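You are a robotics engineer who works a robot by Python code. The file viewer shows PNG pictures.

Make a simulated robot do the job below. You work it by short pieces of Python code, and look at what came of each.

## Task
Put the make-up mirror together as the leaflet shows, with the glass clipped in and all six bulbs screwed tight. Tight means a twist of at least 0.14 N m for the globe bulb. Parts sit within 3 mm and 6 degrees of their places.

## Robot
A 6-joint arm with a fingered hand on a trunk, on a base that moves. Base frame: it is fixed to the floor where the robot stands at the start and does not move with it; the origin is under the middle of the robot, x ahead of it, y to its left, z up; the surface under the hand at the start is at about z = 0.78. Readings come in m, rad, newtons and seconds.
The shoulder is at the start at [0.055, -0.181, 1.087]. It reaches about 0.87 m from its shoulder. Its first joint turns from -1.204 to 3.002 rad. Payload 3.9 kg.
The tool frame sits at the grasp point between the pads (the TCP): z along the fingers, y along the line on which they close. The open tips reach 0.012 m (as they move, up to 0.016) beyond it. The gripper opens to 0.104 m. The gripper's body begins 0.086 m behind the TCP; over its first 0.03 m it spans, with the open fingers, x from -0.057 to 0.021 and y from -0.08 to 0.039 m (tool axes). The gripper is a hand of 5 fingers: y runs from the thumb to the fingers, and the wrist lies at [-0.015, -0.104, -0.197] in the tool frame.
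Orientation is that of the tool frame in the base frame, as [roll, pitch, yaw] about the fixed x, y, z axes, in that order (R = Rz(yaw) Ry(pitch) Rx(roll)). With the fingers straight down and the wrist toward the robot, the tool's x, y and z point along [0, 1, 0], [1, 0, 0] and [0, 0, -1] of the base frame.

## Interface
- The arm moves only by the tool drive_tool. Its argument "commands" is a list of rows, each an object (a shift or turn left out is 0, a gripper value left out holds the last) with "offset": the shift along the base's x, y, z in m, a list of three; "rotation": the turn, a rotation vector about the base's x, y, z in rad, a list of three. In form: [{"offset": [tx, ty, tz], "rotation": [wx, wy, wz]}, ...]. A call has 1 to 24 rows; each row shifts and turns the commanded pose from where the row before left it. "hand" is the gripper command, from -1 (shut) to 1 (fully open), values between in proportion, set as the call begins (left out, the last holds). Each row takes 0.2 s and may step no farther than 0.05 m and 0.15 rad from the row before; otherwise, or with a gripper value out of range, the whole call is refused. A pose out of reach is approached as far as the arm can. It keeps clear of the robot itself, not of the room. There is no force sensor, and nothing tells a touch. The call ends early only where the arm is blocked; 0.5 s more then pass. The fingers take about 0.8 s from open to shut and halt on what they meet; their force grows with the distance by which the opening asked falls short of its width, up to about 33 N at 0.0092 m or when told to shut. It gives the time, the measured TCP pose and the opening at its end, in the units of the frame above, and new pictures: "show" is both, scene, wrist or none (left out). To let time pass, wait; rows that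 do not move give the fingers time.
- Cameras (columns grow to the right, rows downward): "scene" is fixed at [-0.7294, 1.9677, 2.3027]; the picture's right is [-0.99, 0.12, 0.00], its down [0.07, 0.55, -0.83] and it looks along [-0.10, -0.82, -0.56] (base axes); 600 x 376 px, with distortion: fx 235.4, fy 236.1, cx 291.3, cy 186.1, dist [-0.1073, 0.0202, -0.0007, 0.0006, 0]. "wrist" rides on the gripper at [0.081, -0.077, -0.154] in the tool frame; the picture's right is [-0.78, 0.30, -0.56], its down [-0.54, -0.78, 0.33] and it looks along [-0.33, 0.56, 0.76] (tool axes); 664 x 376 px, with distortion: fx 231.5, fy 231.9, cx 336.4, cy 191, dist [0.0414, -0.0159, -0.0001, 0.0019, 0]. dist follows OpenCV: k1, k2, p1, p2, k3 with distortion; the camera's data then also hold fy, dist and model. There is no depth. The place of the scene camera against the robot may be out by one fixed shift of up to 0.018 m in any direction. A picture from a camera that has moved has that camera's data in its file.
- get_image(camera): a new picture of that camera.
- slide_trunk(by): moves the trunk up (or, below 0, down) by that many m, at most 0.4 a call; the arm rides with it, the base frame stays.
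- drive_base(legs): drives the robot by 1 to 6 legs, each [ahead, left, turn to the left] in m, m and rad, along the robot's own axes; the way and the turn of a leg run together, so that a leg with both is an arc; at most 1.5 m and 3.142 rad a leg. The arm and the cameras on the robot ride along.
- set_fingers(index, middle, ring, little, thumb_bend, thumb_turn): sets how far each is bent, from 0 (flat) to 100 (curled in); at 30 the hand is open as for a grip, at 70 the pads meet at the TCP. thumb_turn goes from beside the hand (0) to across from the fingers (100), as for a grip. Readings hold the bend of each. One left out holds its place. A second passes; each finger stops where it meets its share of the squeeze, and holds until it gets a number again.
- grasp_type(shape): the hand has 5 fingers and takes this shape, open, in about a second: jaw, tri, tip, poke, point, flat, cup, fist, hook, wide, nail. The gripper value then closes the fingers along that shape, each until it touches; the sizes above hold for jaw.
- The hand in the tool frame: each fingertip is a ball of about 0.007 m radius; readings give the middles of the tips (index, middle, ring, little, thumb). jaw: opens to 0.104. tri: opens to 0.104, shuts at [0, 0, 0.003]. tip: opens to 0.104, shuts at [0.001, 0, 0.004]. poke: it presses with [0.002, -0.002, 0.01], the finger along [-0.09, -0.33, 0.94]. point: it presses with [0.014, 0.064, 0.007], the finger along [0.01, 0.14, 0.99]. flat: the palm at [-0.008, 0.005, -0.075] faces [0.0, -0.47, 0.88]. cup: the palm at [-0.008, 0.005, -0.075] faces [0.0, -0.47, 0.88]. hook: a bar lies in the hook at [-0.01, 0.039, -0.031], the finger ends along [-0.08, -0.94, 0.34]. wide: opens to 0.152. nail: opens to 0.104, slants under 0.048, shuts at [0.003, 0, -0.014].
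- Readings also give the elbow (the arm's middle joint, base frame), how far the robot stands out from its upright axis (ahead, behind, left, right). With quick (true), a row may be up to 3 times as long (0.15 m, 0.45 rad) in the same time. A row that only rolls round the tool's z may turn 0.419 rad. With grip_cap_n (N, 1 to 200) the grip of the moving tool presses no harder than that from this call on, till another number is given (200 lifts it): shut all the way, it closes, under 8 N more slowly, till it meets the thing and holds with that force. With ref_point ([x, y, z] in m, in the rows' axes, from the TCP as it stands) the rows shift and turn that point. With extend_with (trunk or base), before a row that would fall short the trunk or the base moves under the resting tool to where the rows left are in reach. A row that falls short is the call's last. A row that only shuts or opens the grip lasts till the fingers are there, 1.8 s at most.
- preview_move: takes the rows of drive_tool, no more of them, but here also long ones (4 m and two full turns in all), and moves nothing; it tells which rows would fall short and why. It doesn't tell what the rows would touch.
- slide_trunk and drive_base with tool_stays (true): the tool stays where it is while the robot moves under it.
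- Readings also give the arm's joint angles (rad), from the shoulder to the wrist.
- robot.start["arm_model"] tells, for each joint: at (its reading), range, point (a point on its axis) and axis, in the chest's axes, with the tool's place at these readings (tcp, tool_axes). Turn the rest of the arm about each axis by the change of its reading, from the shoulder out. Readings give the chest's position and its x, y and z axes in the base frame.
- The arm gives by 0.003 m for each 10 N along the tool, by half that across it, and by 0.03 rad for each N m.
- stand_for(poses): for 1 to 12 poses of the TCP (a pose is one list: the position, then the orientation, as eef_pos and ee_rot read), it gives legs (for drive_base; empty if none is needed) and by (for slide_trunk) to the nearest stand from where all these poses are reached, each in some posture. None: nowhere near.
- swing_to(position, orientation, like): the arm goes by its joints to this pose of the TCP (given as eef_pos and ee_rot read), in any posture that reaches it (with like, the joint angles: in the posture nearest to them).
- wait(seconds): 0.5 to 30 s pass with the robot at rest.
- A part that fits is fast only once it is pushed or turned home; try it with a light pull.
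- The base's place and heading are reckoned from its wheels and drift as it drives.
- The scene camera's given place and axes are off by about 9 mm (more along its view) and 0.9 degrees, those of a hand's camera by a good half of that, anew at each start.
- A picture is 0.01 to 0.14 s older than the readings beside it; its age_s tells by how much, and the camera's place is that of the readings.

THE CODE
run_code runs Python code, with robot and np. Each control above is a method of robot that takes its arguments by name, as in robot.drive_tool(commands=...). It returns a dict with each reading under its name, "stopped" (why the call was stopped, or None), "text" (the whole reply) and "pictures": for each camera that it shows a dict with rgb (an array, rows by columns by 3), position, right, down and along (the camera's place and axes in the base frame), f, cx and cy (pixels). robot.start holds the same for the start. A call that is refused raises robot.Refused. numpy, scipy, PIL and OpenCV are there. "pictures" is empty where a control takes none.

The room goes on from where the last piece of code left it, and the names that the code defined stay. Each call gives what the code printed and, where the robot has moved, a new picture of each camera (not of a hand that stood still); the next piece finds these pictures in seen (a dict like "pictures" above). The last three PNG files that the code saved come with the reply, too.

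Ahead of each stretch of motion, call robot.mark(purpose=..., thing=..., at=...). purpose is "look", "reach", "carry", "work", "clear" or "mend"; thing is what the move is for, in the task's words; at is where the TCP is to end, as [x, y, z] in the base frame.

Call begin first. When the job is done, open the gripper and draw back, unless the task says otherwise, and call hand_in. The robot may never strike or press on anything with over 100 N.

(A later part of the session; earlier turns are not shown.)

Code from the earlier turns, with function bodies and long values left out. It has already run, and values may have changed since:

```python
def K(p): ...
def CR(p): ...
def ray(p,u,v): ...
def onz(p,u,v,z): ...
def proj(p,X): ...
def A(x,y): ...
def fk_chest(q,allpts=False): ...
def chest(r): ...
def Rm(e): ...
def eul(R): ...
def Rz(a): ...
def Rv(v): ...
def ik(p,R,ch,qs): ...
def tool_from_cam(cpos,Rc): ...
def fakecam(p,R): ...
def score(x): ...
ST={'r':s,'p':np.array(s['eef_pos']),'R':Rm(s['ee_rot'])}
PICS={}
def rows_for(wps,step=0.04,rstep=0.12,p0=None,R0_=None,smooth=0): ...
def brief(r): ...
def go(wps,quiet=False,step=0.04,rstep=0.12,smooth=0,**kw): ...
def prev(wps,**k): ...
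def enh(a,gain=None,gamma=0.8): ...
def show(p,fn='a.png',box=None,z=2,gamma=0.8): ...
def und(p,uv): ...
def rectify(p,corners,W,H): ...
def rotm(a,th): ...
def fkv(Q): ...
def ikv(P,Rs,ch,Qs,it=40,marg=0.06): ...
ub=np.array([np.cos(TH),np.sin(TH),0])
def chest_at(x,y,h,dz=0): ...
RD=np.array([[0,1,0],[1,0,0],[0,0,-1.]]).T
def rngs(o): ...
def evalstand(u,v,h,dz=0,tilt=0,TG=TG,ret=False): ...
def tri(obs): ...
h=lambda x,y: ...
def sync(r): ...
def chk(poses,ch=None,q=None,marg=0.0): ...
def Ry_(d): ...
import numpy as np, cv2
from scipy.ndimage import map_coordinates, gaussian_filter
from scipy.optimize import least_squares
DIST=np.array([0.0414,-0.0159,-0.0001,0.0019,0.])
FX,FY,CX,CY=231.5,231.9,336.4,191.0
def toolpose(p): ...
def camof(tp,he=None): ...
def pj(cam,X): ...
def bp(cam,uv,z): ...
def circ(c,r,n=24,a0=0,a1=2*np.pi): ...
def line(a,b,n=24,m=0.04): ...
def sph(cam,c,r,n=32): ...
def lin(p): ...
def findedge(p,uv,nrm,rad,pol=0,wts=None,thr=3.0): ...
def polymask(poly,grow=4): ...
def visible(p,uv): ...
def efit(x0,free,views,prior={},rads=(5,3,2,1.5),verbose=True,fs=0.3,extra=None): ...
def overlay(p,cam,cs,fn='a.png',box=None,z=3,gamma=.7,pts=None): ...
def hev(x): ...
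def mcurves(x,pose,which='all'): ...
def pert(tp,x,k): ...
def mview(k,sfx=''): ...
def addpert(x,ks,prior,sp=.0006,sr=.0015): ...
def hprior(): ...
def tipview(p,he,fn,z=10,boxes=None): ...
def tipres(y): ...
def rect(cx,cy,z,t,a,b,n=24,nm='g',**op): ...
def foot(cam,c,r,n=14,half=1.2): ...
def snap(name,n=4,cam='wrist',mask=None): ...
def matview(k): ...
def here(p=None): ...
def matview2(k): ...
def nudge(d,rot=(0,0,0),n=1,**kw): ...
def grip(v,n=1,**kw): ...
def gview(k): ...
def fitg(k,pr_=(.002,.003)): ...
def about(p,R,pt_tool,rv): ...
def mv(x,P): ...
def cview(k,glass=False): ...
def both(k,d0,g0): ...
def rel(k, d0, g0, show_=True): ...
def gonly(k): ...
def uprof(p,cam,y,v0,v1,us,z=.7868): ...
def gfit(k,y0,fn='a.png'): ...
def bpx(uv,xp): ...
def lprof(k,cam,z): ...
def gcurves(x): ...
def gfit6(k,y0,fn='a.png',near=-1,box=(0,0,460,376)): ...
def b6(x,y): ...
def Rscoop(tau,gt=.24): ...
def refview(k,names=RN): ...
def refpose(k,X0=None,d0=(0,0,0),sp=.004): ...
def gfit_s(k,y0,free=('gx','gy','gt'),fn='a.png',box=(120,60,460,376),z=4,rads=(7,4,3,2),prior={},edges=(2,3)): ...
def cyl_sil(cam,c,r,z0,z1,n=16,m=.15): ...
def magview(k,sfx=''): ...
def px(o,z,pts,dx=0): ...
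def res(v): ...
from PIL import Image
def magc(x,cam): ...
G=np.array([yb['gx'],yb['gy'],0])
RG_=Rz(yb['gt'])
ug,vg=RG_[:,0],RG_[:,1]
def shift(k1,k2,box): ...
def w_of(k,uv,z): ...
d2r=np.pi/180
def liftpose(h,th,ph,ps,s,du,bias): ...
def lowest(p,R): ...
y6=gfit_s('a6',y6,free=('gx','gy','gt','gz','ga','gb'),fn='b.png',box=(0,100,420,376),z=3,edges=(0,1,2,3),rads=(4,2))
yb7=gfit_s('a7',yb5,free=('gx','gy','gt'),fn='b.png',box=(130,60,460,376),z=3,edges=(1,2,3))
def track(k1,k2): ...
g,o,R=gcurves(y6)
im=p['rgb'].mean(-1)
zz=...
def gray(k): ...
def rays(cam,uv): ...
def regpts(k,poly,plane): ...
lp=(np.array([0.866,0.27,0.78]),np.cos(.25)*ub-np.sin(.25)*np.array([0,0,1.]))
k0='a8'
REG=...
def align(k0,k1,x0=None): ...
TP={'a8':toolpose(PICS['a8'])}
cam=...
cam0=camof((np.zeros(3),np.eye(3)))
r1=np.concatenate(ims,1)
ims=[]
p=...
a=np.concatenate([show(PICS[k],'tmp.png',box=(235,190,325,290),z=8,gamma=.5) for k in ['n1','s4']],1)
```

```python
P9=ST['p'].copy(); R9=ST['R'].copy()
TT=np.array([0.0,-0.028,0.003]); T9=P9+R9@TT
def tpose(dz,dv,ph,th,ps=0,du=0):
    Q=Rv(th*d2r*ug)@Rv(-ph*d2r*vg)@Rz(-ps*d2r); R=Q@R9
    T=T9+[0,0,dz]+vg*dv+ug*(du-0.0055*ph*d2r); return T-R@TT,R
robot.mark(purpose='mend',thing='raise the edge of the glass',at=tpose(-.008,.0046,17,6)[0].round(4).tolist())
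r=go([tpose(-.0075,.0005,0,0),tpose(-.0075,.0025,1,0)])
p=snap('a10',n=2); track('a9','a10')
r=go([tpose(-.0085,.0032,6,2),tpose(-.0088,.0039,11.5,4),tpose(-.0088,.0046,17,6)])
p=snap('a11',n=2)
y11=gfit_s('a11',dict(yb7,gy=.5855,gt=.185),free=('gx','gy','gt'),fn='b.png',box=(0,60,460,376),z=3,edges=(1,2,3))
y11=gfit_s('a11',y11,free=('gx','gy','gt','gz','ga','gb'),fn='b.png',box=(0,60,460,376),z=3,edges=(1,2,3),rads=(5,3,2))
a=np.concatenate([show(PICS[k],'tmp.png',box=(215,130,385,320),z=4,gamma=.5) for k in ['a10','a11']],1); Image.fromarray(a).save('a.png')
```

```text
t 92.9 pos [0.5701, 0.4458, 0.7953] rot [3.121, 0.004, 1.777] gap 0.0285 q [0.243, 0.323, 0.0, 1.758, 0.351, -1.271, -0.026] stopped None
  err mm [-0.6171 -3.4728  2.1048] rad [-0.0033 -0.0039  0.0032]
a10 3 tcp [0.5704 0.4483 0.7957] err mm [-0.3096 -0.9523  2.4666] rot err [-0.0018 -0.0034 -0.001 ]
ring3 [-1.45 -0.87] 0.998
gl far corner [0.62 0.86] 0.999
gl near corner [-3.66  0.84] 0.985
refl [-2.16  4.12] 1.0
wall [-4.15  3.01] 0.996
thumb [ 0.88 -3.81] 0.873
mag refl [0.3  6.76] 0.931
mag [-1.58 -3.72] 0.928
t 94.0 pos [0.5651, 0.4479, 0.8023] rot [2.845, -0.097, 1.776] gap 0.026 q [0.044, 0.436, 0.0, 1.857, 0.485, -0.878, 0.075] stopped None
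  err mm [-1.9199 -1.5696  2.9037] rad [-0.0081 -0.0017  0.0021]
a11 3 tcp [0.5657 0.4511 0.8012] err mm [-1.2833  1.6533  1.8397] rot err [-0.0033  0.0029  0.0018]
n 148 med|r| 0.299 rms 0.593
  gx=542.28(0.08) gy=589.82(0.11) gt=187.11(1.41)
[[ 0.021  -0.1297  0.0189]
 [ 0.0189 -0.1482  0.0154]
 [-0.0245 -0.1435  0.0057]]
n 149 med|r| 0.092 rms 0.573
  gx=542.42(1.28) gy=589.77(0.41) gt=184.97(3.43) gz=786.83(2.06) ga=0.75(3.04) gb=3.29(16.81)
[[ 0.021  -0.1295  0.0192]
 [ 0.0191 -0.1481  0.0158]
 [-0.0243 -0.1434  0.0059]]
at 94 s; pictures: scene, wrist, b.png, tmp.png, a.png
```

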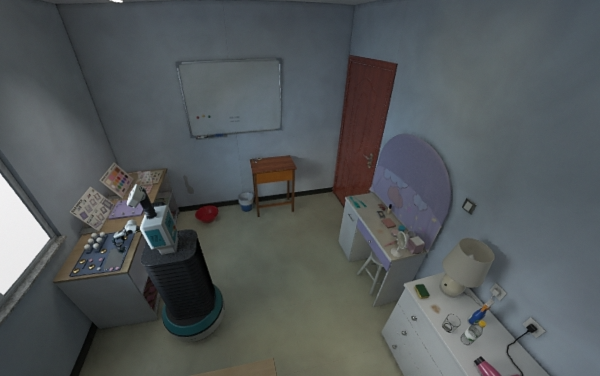

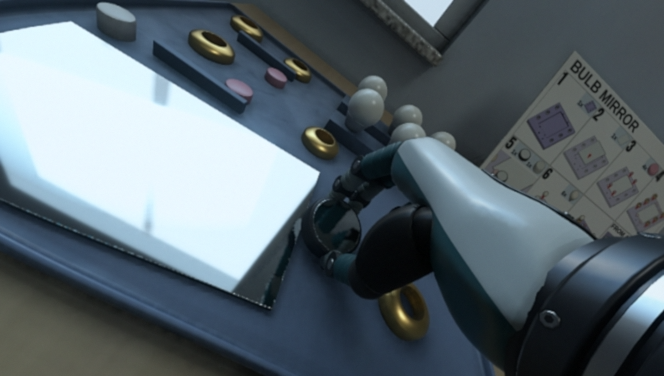

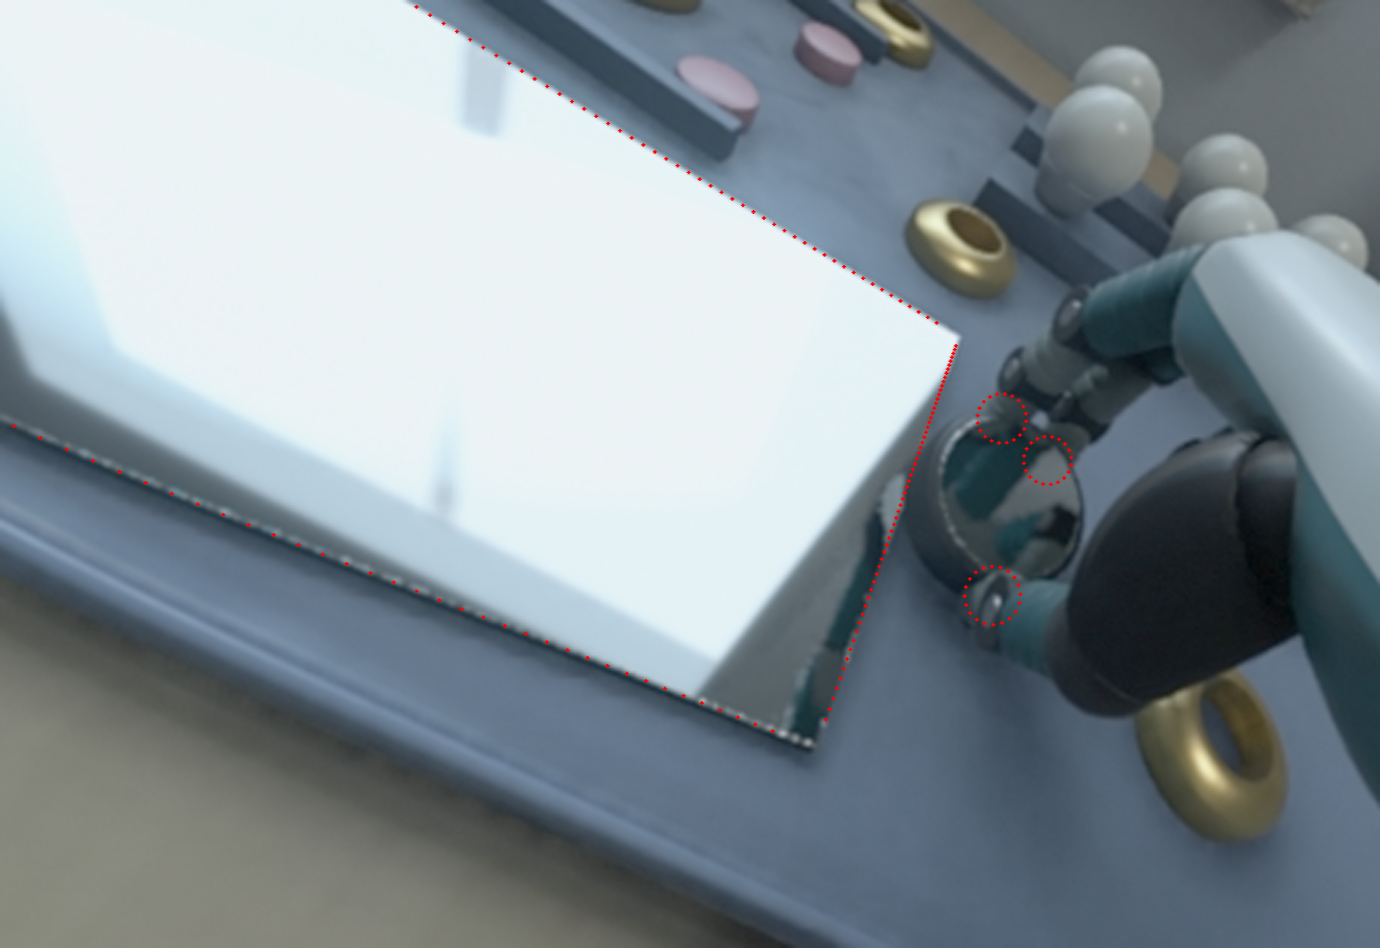

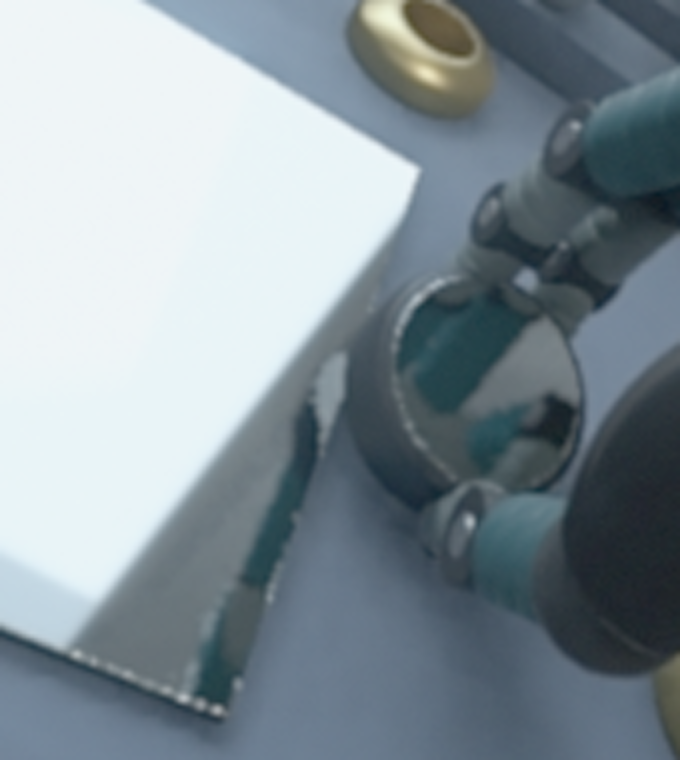

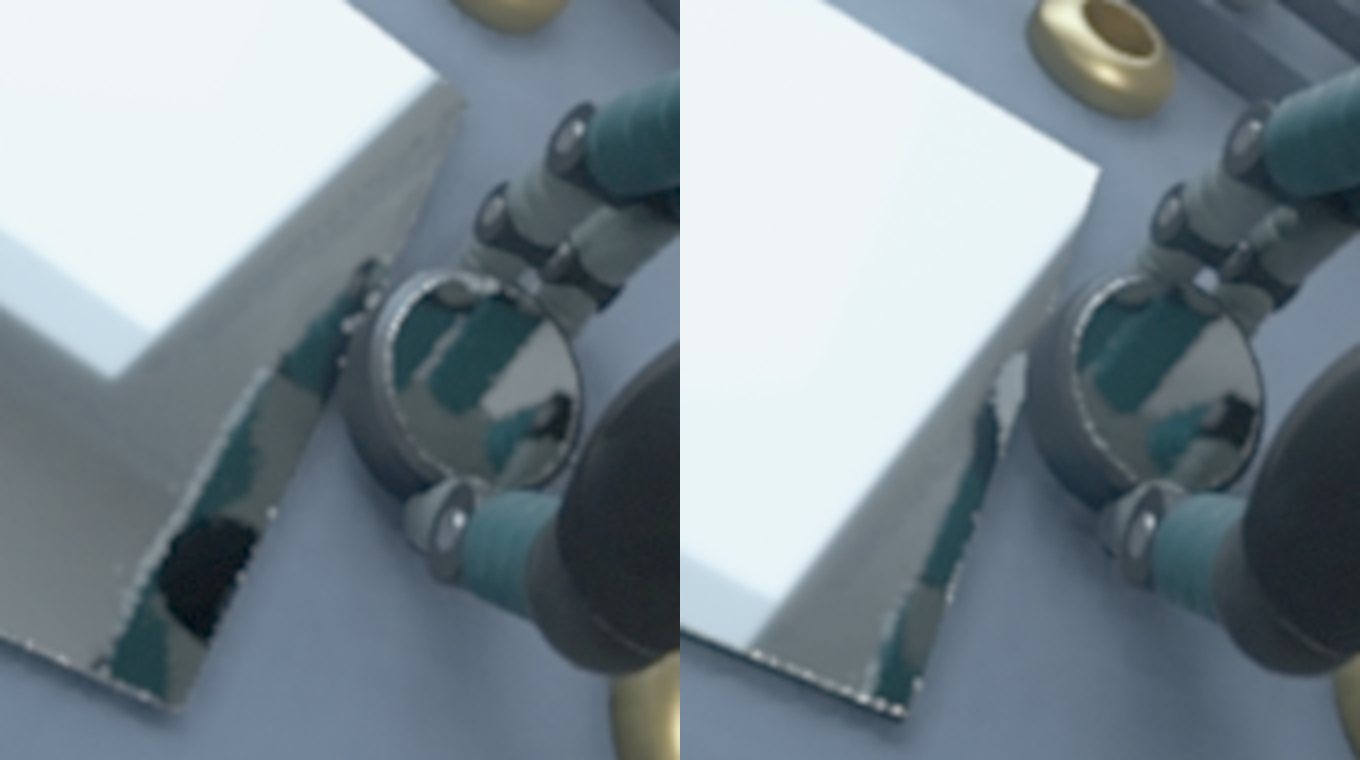

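```python
def magm(x,cam,tp):
    Q=tp[1]@Rv([x['mrx'],x['mry'],0]); c=tp[0]+tp[1]@[x['mx_'],x['my_'],x['mz_']]   # base centre, Q z points down
    def cc(r,hh,n,a0=0,a1=2*np.pi):
        X,T=circ([0,0,-hh],r,n,a0,a1); return X@Q.T+c,T@Q.T
    d=Q.T@(cam[0]-c); a=np.arctan2(d[1],d[0])
    return [('ft',)+cc(x['Rb'],0,18,a-.55,a+1.25)+(dict(),),('mir',)+cc(x['Rt'],x['Ht'],32)+(dict(w=.7),),('rim',)+cc(x['Rs'],x['Hs'],16,a+1.9,a+4.3)+(dict(w=1.),)]
x0=dict(mx_=.0015,my_=-.0012,mz_=.013,mrx=0.,mry=0.,Rb=.024,Rt=.0205,Ht=.0165,Rs=.0225,Hs=.0155)
ims=[];MX={}
for k in ['a4','a6','a8','a9','a10','a11']:
    tp=toolpose(PICS[k]); cam=camof(tp)
    if k=='a4':
        y=efit(x0,['mx_','my_','Rt','Ht','Rs'],[(PICS[k],lambda x:(cam,magm(x,cam,tp)))],rads=(3,2,1.5)); x0=y
    y=efit(x0,['mx_','my_','mz_','mrx','mry'],[(PICS[k],lambda x:(cam,magm(x,cam,tp)))],rads=(4,3,2,1.5)); MX[k]=y
    ft=np.array(PICS[k]['r']['fingertips']); print(k,ft[[0,1,4]].tolist(),PICS[k]['r']['bend'])
    ims.append(overlay(PICS[k],cam,magm(y,cam,tp)+[('t',)+sph(cam,tp[0]+tp[1]@a,.007,16) for a in ft[[0,1,4]]],None,box=(290,175,380,285),z=6,gamma=.5))
Image.fromarray(np.concatenate([np.concatenate(ims[:3],1),np.concatenate(ims[3:],1)],0)).save('a.png')
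```

```text
n 60 med|r| 0.165 rms 0.535
  mx_=1.93(0.15) my_=-1.08(0.18) Rt=20.84(0.24) Ht=16.94(0.42) Rs=22.07(0.21)
n 64 med|r| 0.256 rms 0.564
  mx_=0.79(0.48) my_=2.23(0.86) mz_=16.83(1.13) mrx=-144.82(28.93) mry=8.34(22.66)
a4 [[0.0073, 0.028, 0.0043], [-0.0086, 0.0268, 0.0037], [-0.0001, -0.028, 0.0032]] [54.0, 55.0, 100.0, 100.0, 55.0, 100.0]
n 64 med|r| 0.199 rms 0.474
  mx_=3.20(0.36) my_=-2.01(0.51) mz_=8.39(0.71) mrx=-57.75(20.98) mry=-21.59(17.13)
a6 [[0.0097, 0.026, 0.0046], [-0.0083, 0.025, 0.0034], [-0.0008, -0.0264, 0.0024]] [56.0, 57.0, 100.0, 100.0, 58.0, 100.0]
n 62 med|r| 0.413 rms 0.697
  mx_=1.10(0.76) my_=1.71(0.59) mz_=15.32(1.14) mrx=-162.01(26.65) mry=42.86(26.38)
a8 [[0.0088, 0.0247, 0.0037], [-0.0083, 0.0256, 0.0042], [-0.0017, -0.0266, 0.0032]] [56.0, 57.0, 100.0, 100.0, 58.0, 100.0]
n 61 med|r| 0.372 rms 0.693
  mx_=2.31(0.67) my_=1.50(0.61) mz_=14.74(1.05) mrx=-171.36(27.64) mry=23.65(21.12)
a9 [[0.0091, 0.0253, 0.0043], [-0.0083, 0.0256, 0.0042], [-0.0017, -0.0266, 0.0032]] [56.0, 57.0, 100.0, 100.0, 58.0, 100.0]
n 62 med|r| 0.242 rms 0.66
  mx_=3.62(0.54) my_=0.12(0.59) mz_=11.33(0.89) mrx=-13.06(22.68) mry=-56.57(21.69)
a10 [[0.0102, 0.0249, 0.0044], [-0.0079, 0.0201, 0.0028], [0.0, -0.0231, 0.0017]] [56.0, 60.0, 100.0, 100.0, 58.0, 100.0]
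n 57 med|r| 0.255 rms 0.504
  mx_=4.14(0.48) my_=-0.93(0.61) mz_=7.41(0.88) mrx=-54.26(23.97) mry=-57.67(18.85)
a11 [[0.011, 0.0239, 0.0035], [-0.0078, 0.0212, 0.0043], [-0.0033, -0.0232, 0.0016]] [57.0, 59.0, 100.0, 100.0, 58.0, 100.0]
at 94 s; pictures: a.png
```

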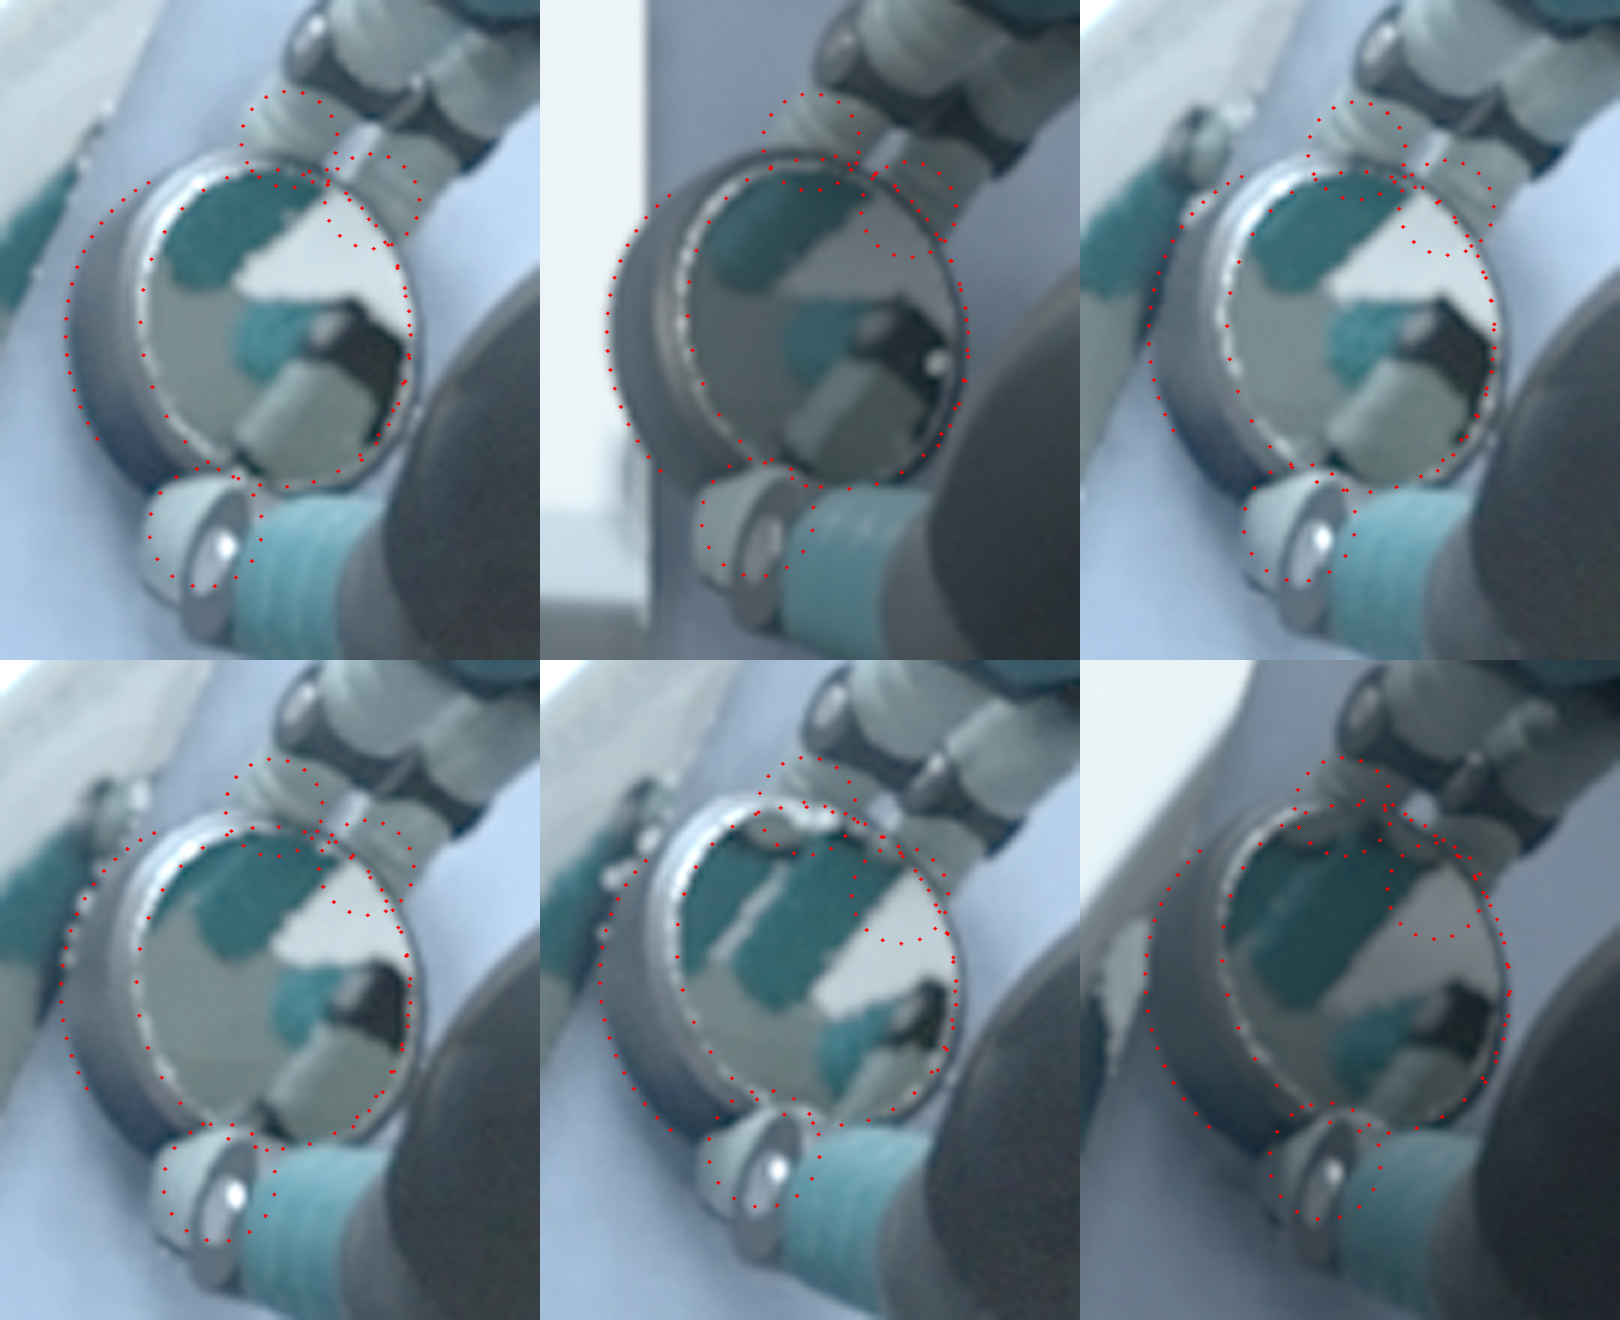

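```python
G=np.array([y11['gx'],y11['gy']-.001,0]); RG_=Rz(y11['gt']); ug,vg=RG_[:,0],RG_[:,1]
Rg=Rz(y11['gt'])@RD
Pm=G-0.028*ug-0.1465*vg+[0,0,0.7962]
print(Pm,ST['p'])
Rs=Rv(15*d2r*ug)@Rz(y11['gt']-np.pi/2)@RD
NE=np.array([0.001,0.024,-0.003])   # nail edge of index in tool frame (estimate)
Pn=G+0.008*ug-0.127*vg+[0,0,0.783]-Rs@NE
print(Pn,eul(Rs)); chk([(Pn+[0,0,.04],Rs),(Pn,Rs),(Pn+[0,0,.02],Rv(10*d2r*ug)@Rs)])
robot.mark(purpose='mend',thing='set the magnifier down beside the glass',at=Pm.round(4).tolist())
r=go([(0.5*(ST['p']+Pm)-0.003*vg+[0,0,.005],Rv(-.14*vg)@Rg),(Pm+[0,0,.004],Rg),(Pm,Rg)],rstep=.149)
r=grip(0.2,n=2)
p=snap('a12',n=2); show(p,'a.png',box=(200,100,460,376),z=3,gamma=.55)
```

```text
[0.5418 0.4396 0.7962] [0.567  0.4495 0.7994]
[0.5682 0.4888 0.7863] [-2.8798  0.      0.185 ]
[0.568 0.489 0.826] [ 0.58 -0.02  0.    1.4  -0.42 -1.88  1.37] OK
[0.568 0.489 0.786] [ 0.55 -0.02  0.    1.32 -0.41 -1.77  1.42] OK
[0.568 0.489 0.806] [ 0.58  0.06  0.    1.39 -0.16 -1.89  1.42] OK
t 95.1 pos [0.5399, 0.4397, 0.7961] rot [3.138, 0.007, 1.754] gap 0.0263 q [0.152, 0.368, 0.0, 1.862, 0.36, -1.292, 0.04] stopped None
  err mm [-1.9382  0.0797 -0.1   ] rad [-0.0062 -0.0048 -0.0018]
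t 97.2 pos [0.5409, 0.4385, 0.797] rot [3.136, 0.007, 1.754] gap 0.0671 q [0.15, 0.372, 0.0, 1.862, 0.361, -1.288, 0.04] stopped None
  tips [[0.0088, 0.0392, 0.0043], [-0.0089, 0.0377, 0.0043], [-0.0252, -0.0074, -0.056], [-0.0357, -0.0077, -0.0623], [0.0005, -0.0438, 0.0026]] [45.0, 46.0, 95.0, 96.0, 43.0, 99.0]
a12 3 tcp [0.5404 0.4399 0.7961] err mm [-1.4063  0.3251 -0.1135] rot err [-0.0003 -0.0056 -0.0034]
at 97 s; pictures: scene, wrist, a.png
```

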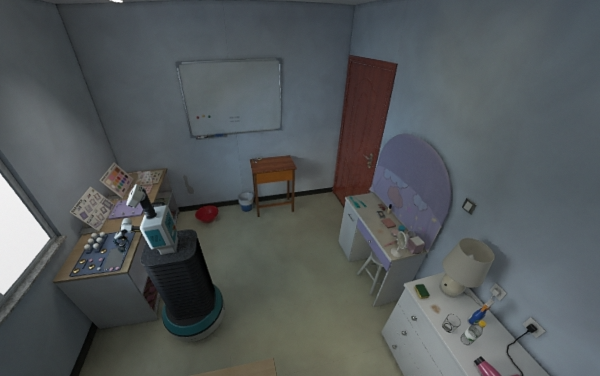

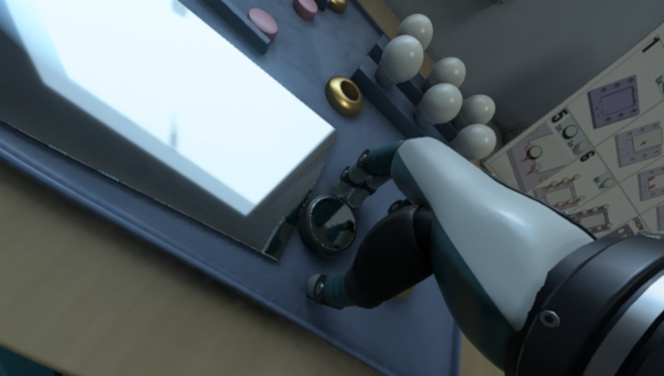

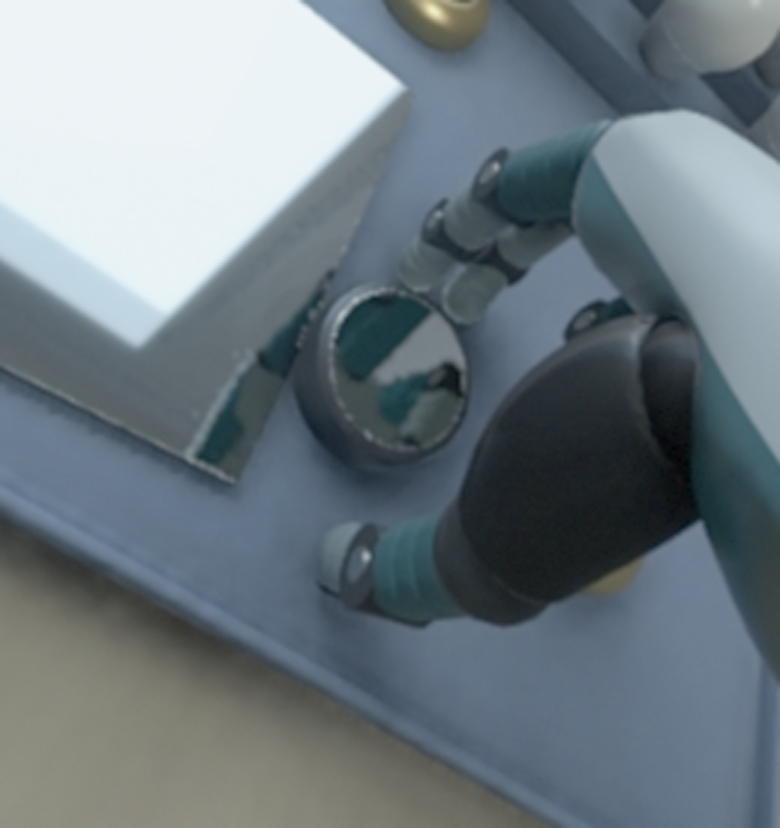

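```python
robot.mark(purpose='reach',thing='glass (nail at its right edge)',at=Pn.round(4).tolist())
Rh=Rz(y11['gt']-0.6)@RD
W1=[(Pm+[0,0,.022],Rg),(Pm+[0.012,0.015,.04],Rh,0.04,0.3)]
W2=[(Pn+[0,0,.032],Rz(y11['gt']-1.3)@RD,0.04,0.149),(Pn+[0,0,.028],Rs,0.04,0.149)]
W1[1]=W1[1][:3]+(0.149,)
prev(W1+W2)
r=go(W1)
r=robot.grasp_type(shape='nail'); ST['r']=r
r=go(W2,hand=-0.25)
print(r['fingertips'],r['bend'])
p=snap('n2',n=3); show(p,'a.png',z=2,gamma=.55); show(p,'b.png',box=(280,130,420,290),z=6,gamma=.55)
```

```text
14 every row is in reach
fingertips at the last pose, as now bent (base frame): [[0.582, 0.453, 0.8], [0.565, 0.451, 0.801], [0.544, 0.476, 0.87], [0.533, 0.473, 0.877], [0.559, 0.53, 0.823]]
t 98.8 pos [0.552, 0.454, 0.8359] rot [3.135, 0.006, 1.152] gap 0.0627 q [0.286, 0.091, 0.0, 1.831, -0.236, -1.496, 0.487] stopped None
  err mm [-1.8382 -0.6203 -0.3   ] rad [-0.0082 -0.0036 -0.0037]
t 102.0 pos [0.5671, 0.4872, 0.8143] rot [-2.884, 0.012, 0.185] gap 0.0387 q [0.571, -0.028, 0.0, 1.382, -0.433, -1.861, 1.381] stopped None
  err mm [-1.1483 -1.5748 -0.0139] rad [-0.0063  0.011   0.0001]
[[0.0014, 0.0269, -0.0139], [-0.0089, -0.0042, -0.0468], [-0.0254, -0.0069, -0.0553], [-0.0357, -0.0077, -0.0623], [0.0008, -0.0274, -0.015]] [65.0, 93.0, 95.0, 96.0, 44.0, 100.0]
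n2 4 tcp [0.5706 0.4869 0.8135] err mm [ 2.3403 -1.8671 -0.7709] rot err [-0.0027  0.0083 -0.0012]
at 102 s; pictures: scene, wrist, a.png, b.png
```

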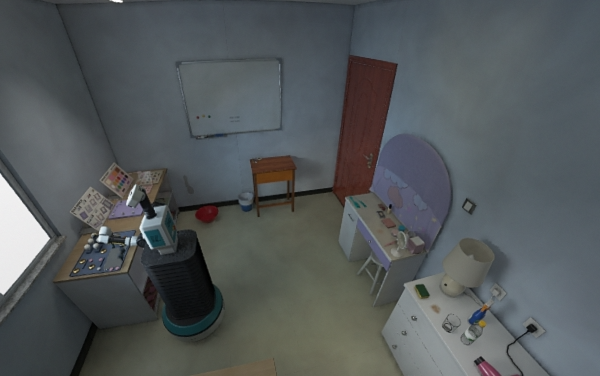

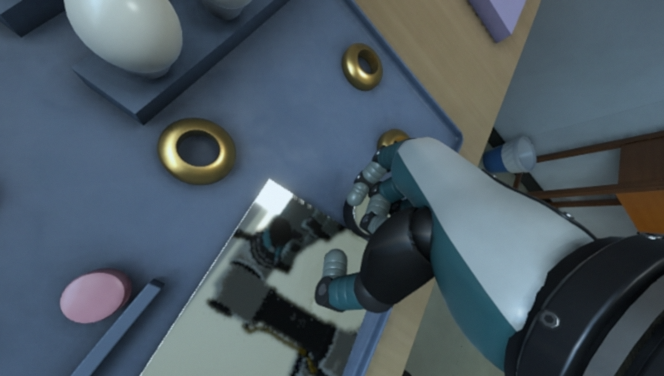

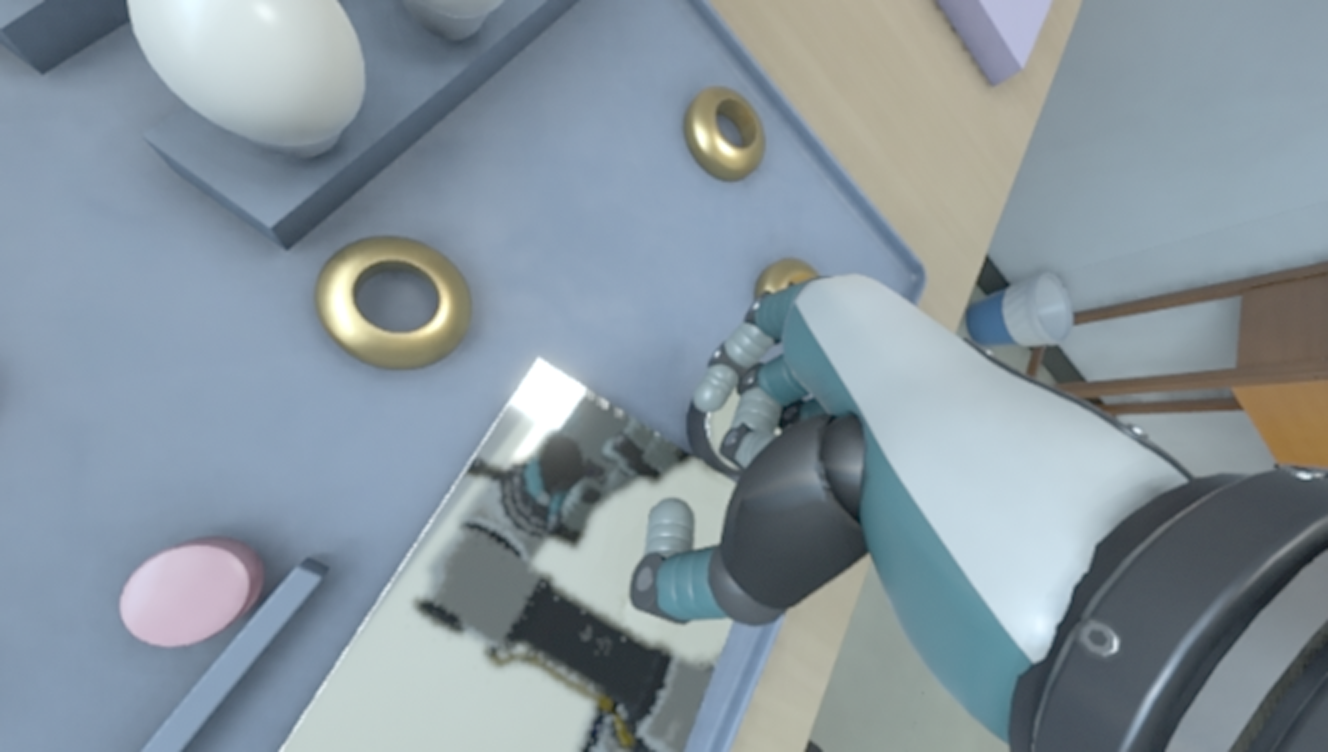

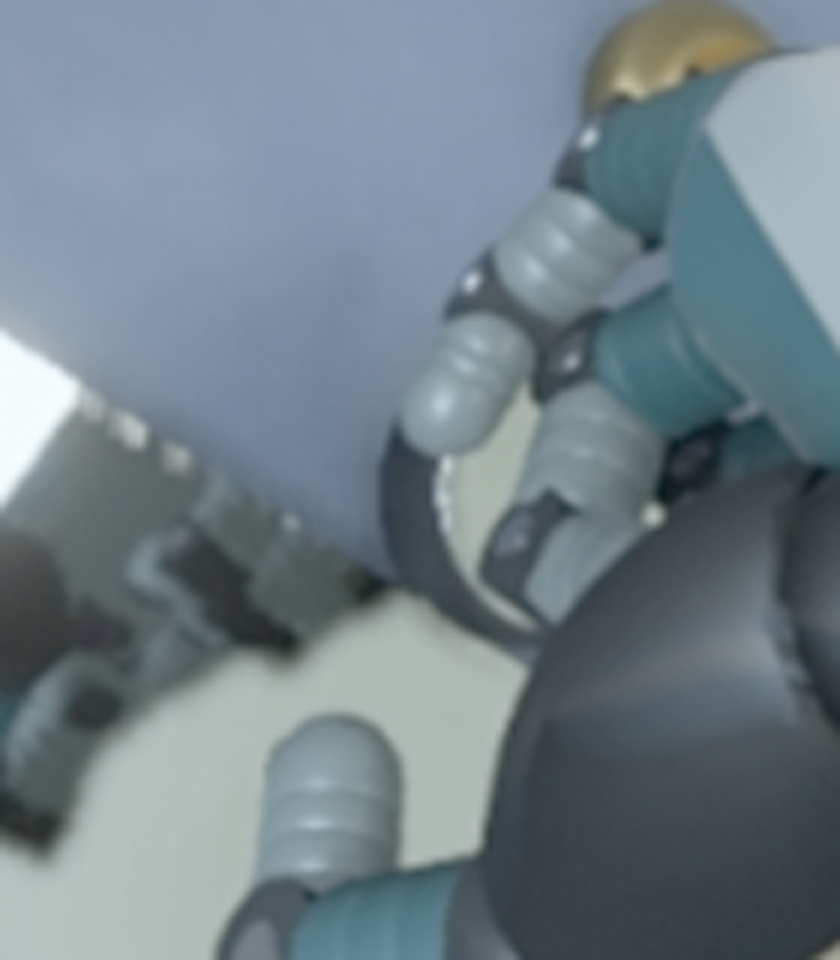

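```python
r=nudge([0,0,.02])
r=robot.set_fingers(middle=3,ring=3,little=3); ST['r']=r
print(r['text'])
p=snap('n3',n=3); show(p,'b.png',box=(260,100,440,290),z=5,gamma=.55)
yn=gfit_s('n2',dict(y11,ga=0.,gb=0.,gz=.787),free=('gx','gy','gt'),fn='a.png',box=(120,120,460,376),z=3,edges=(2,3))
```

```text
t 102.6 pos [0.5696, 0.4869, 0.8329] rot [-2.886, 0.005, 0.189] gap 0.0387 q [0.588, -0.026, 0.0, 1.419, -0.44, -1.902, 1.358] stopped None
time: 103.9
eef_pos: [0.5696, 0.4869, 0.8327]
ee_rot: [-2.886, 0.005, 0.189]
finger_gap: 0.0405
shape: fingers
bend: [63.0, 72.0, 75.0, 77.0, 43.0, 100.0]
fingertips: [[0.0019, 0.0277, -0.013], [-0.011, 0.0182, -0.0158], [-0.0271, 0.0109, -0.0213], [-0.0384, 0.0071, -0.0335], [0.0011, -0.0281, -0.0148]]
joint angles: [0.588, -0.026, 0.0, 1.417, -0.44, -1.902, 1.356]
elbow: [0.2567, 0.5602, 0.9463]
trunk travel left (down, up): [-0.319, 0.138]
robot x, y, heading: [0.0219, 0.7048, 0.121]
stands out: [0.554, 0.291, 0.284, 0.353]
chest position: [0.0052, 0.6982, 1.2137]
chest axes: [[0.9917, 0.1169, -0.0533], [-0.117, 0.9931, 0.002], [0.0531, 0.0042, 0.9986]]
n3 4 tcp [0.5716 0.4874 0.8325] err mm [ 3.3104 -1.401  -1.803 ] rot err [-0.0047  0.0024  0.0001]
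n 86 med|r| 0.139 rms 0.484
  gx=545.91(0.08) gy=587.47(0.11) gt=185.95(1.77)
[[ 0.0071 -0.133   0.033 ]
 [-0.0029 -0.1114  0.0729]
 [ 0.0067 -0.0808  0.0481]]
at 104 s; pictures: scene, wrist, b.png, a.png
```

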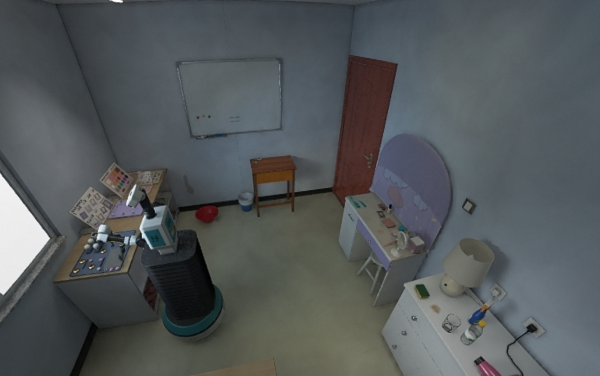

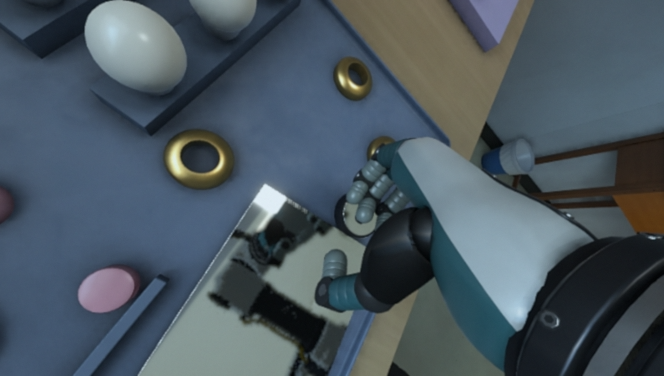

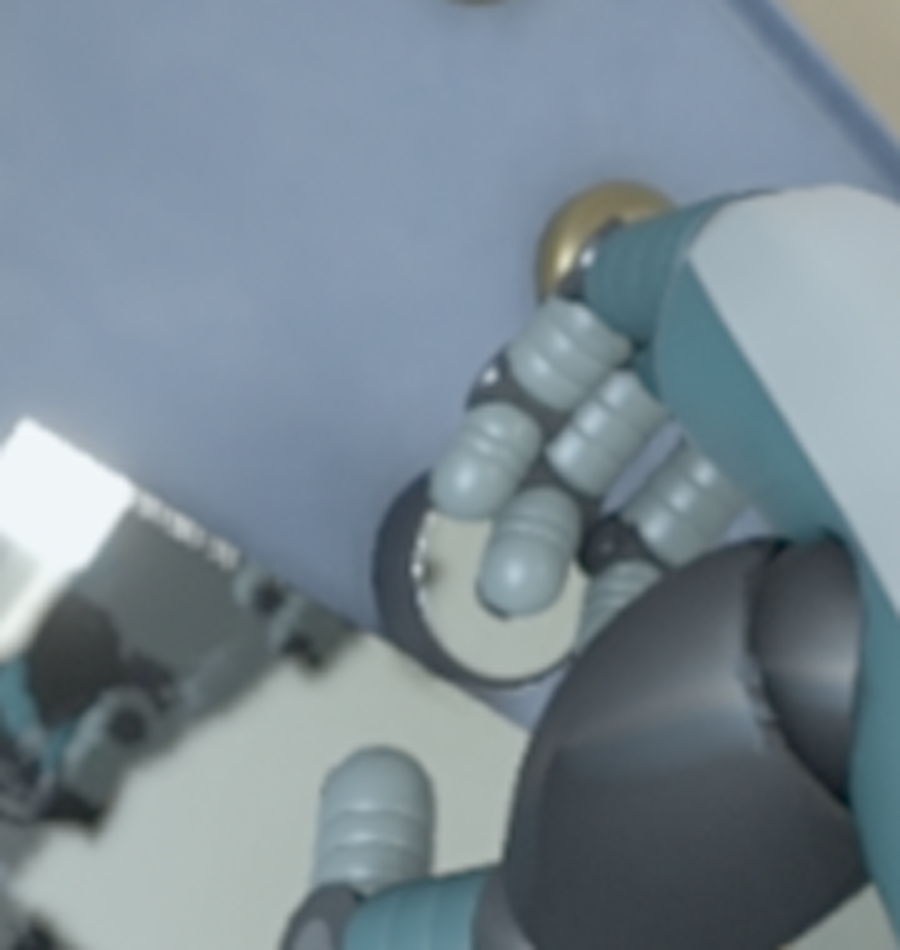

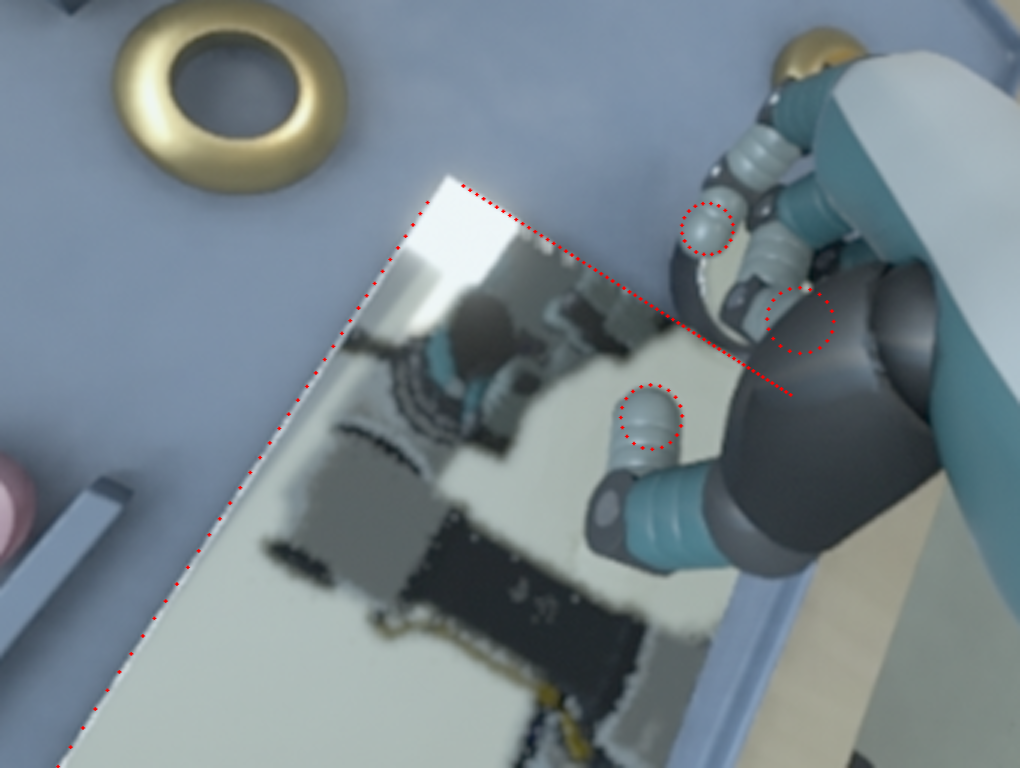

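```python
r=robot.set_fingers(middle=3,ring=3,little=3); ST['r']=r
print(r['bend'],r['fingertips'],r['time'])
p=snap('n4',n=3); show(p,'b.png',box=(260,100,440,290),z=5,gamma=.55)
```

```text
[65.0, 23.0, 30.0, 47.0, 43.0, 100.0] [[0.0013, 0.027, -0.0135], [-0.0096, 0.0714, -0.0051], [-0.0298, 0.0608, -0.0099], [-0.0434, 0.0419, -0.0225], [0.0011, -0.0281, -0.0148]] 105.2
n4 4 tcp [0.5716 0.4875 0.8325] err mm [ 3.3063 -1.2984 -1.802 ] rot err [-0.0046  0.0024  0.0002]
at 105 s; pictures: scene, wrist, b.png
```

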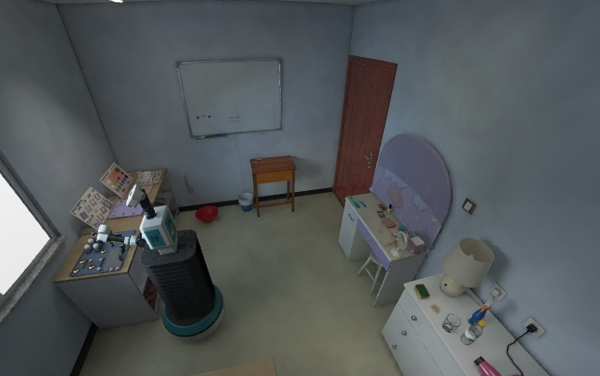

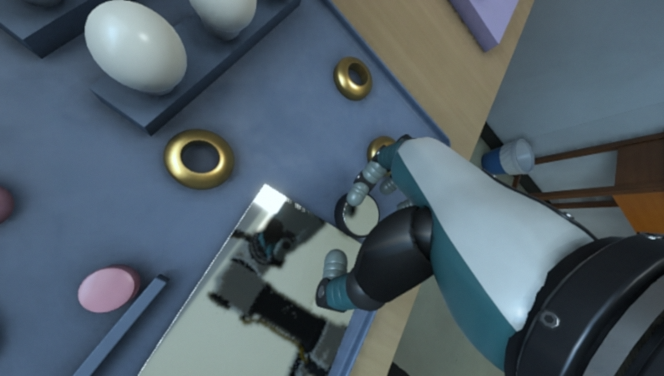

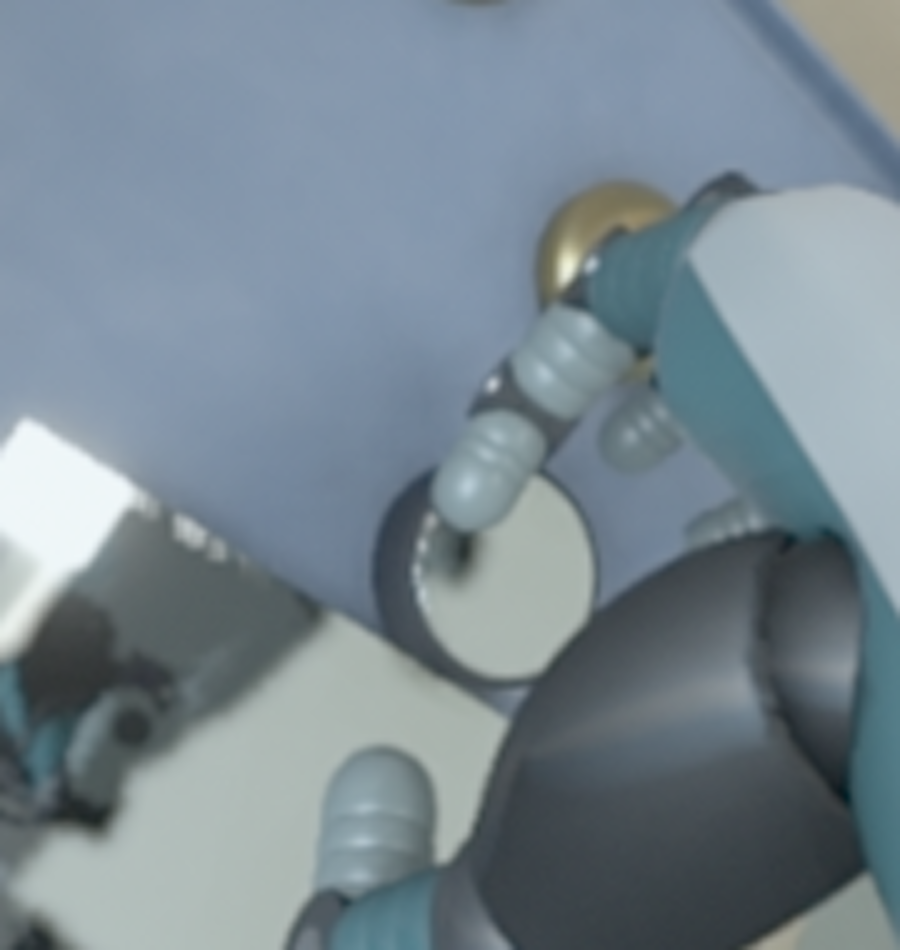

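```python
r=robot.set_fingers(middle=0,ring=0,little=0); ST['r']=r
print(r['bend'],r['fingertips'],r['time'])
p=snap('n5',n=3)
ft=np.array(r['fingertips'])
for rho in (8,12,15,20):
    R=Rv(rho*d2r*ug)@Rz(y11['gt']-np.pi/2)@RD
    d=(ft-NE)@R.T; print(rho,(d@RG_*1000).round(1).tolist())
yn5=gfit_s('n5',yn,free=('gx','gy','gt'),fn='a.png',box=(120,120,460,376),z=3,edges=(2,3))
cam=camof(toolpose(p)); Gn=np.array([yn5['gx'],yn5['gy'],0]); Rn=Rz(yn5['gt'])
print('mag',(bp(cam,[(361,214)],.7995)-Gn)@Rn,'r2',(bp(cam,[(385,152)],.795)-Gn)@Rn)
```

```text
[65.0, 6.0, 6.0, 6.0, 44.0, 100.0] [[0.0013, 0.027, -0.0135], [-0.0111, 0.0978, -0.0129], [-0.0321, 0.0914, -0.0183], [-0.0521, 0.0725, -0.0334], [0.0011, -0.0281, -0.0148]] 106.5
n5 4 tcp [0.5715 0.4875 0.8325] err mm [ 3.2973 -1.3019 -1.7972] rot err [-0.0047  0.0024  0.    ]
8 [[0.3, -4.4, 10.0], [-12.1, -74.5, -0.5], [-33.1, -68.9, 5.8], [-53.1, -52.3, 23.4], [0.1, 50.0, 18.9]]
12 [[0.3, -5.1, 9.6], [-12.1, -74.2, -5.7], [-33.1, -69.1, 1.0], [-53.1, -53.8, 19.7], [0.1, 48.5, 22.4]]
15 [[0.3, -5.6, 9.4], [-12.1, -73.8, -9.5], [-33.1, -69.1, -2.7], [-53.1, -54.7, 16.8], [0.1, 47.3, 24.9]]
20 [[0.3, -6.4, 8.8], [-12.1, -72.7, -15.9], [-33.1, -68.6, -8.7], [-53.1, -56.0, 12.0], [0.1, 44.9, 28.9]]
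n 93 med|r| 0.113 rms 0.428
  gx=546.49(0.09) gy=588.91(0.09) gt=184.04(1.70)
[[ 0.0074 -0.1339  0.0517]
 [-0.005  -0.2022  0.0331]
 [ 0.0072 -0.0809  0.067 ]]
mag [[-0.0264 -0.1378  0.7995]] r2 [[-0.0235 -0.2185  0.795 ]]
at 106 s; pictures: scene, wrist, a.png
```

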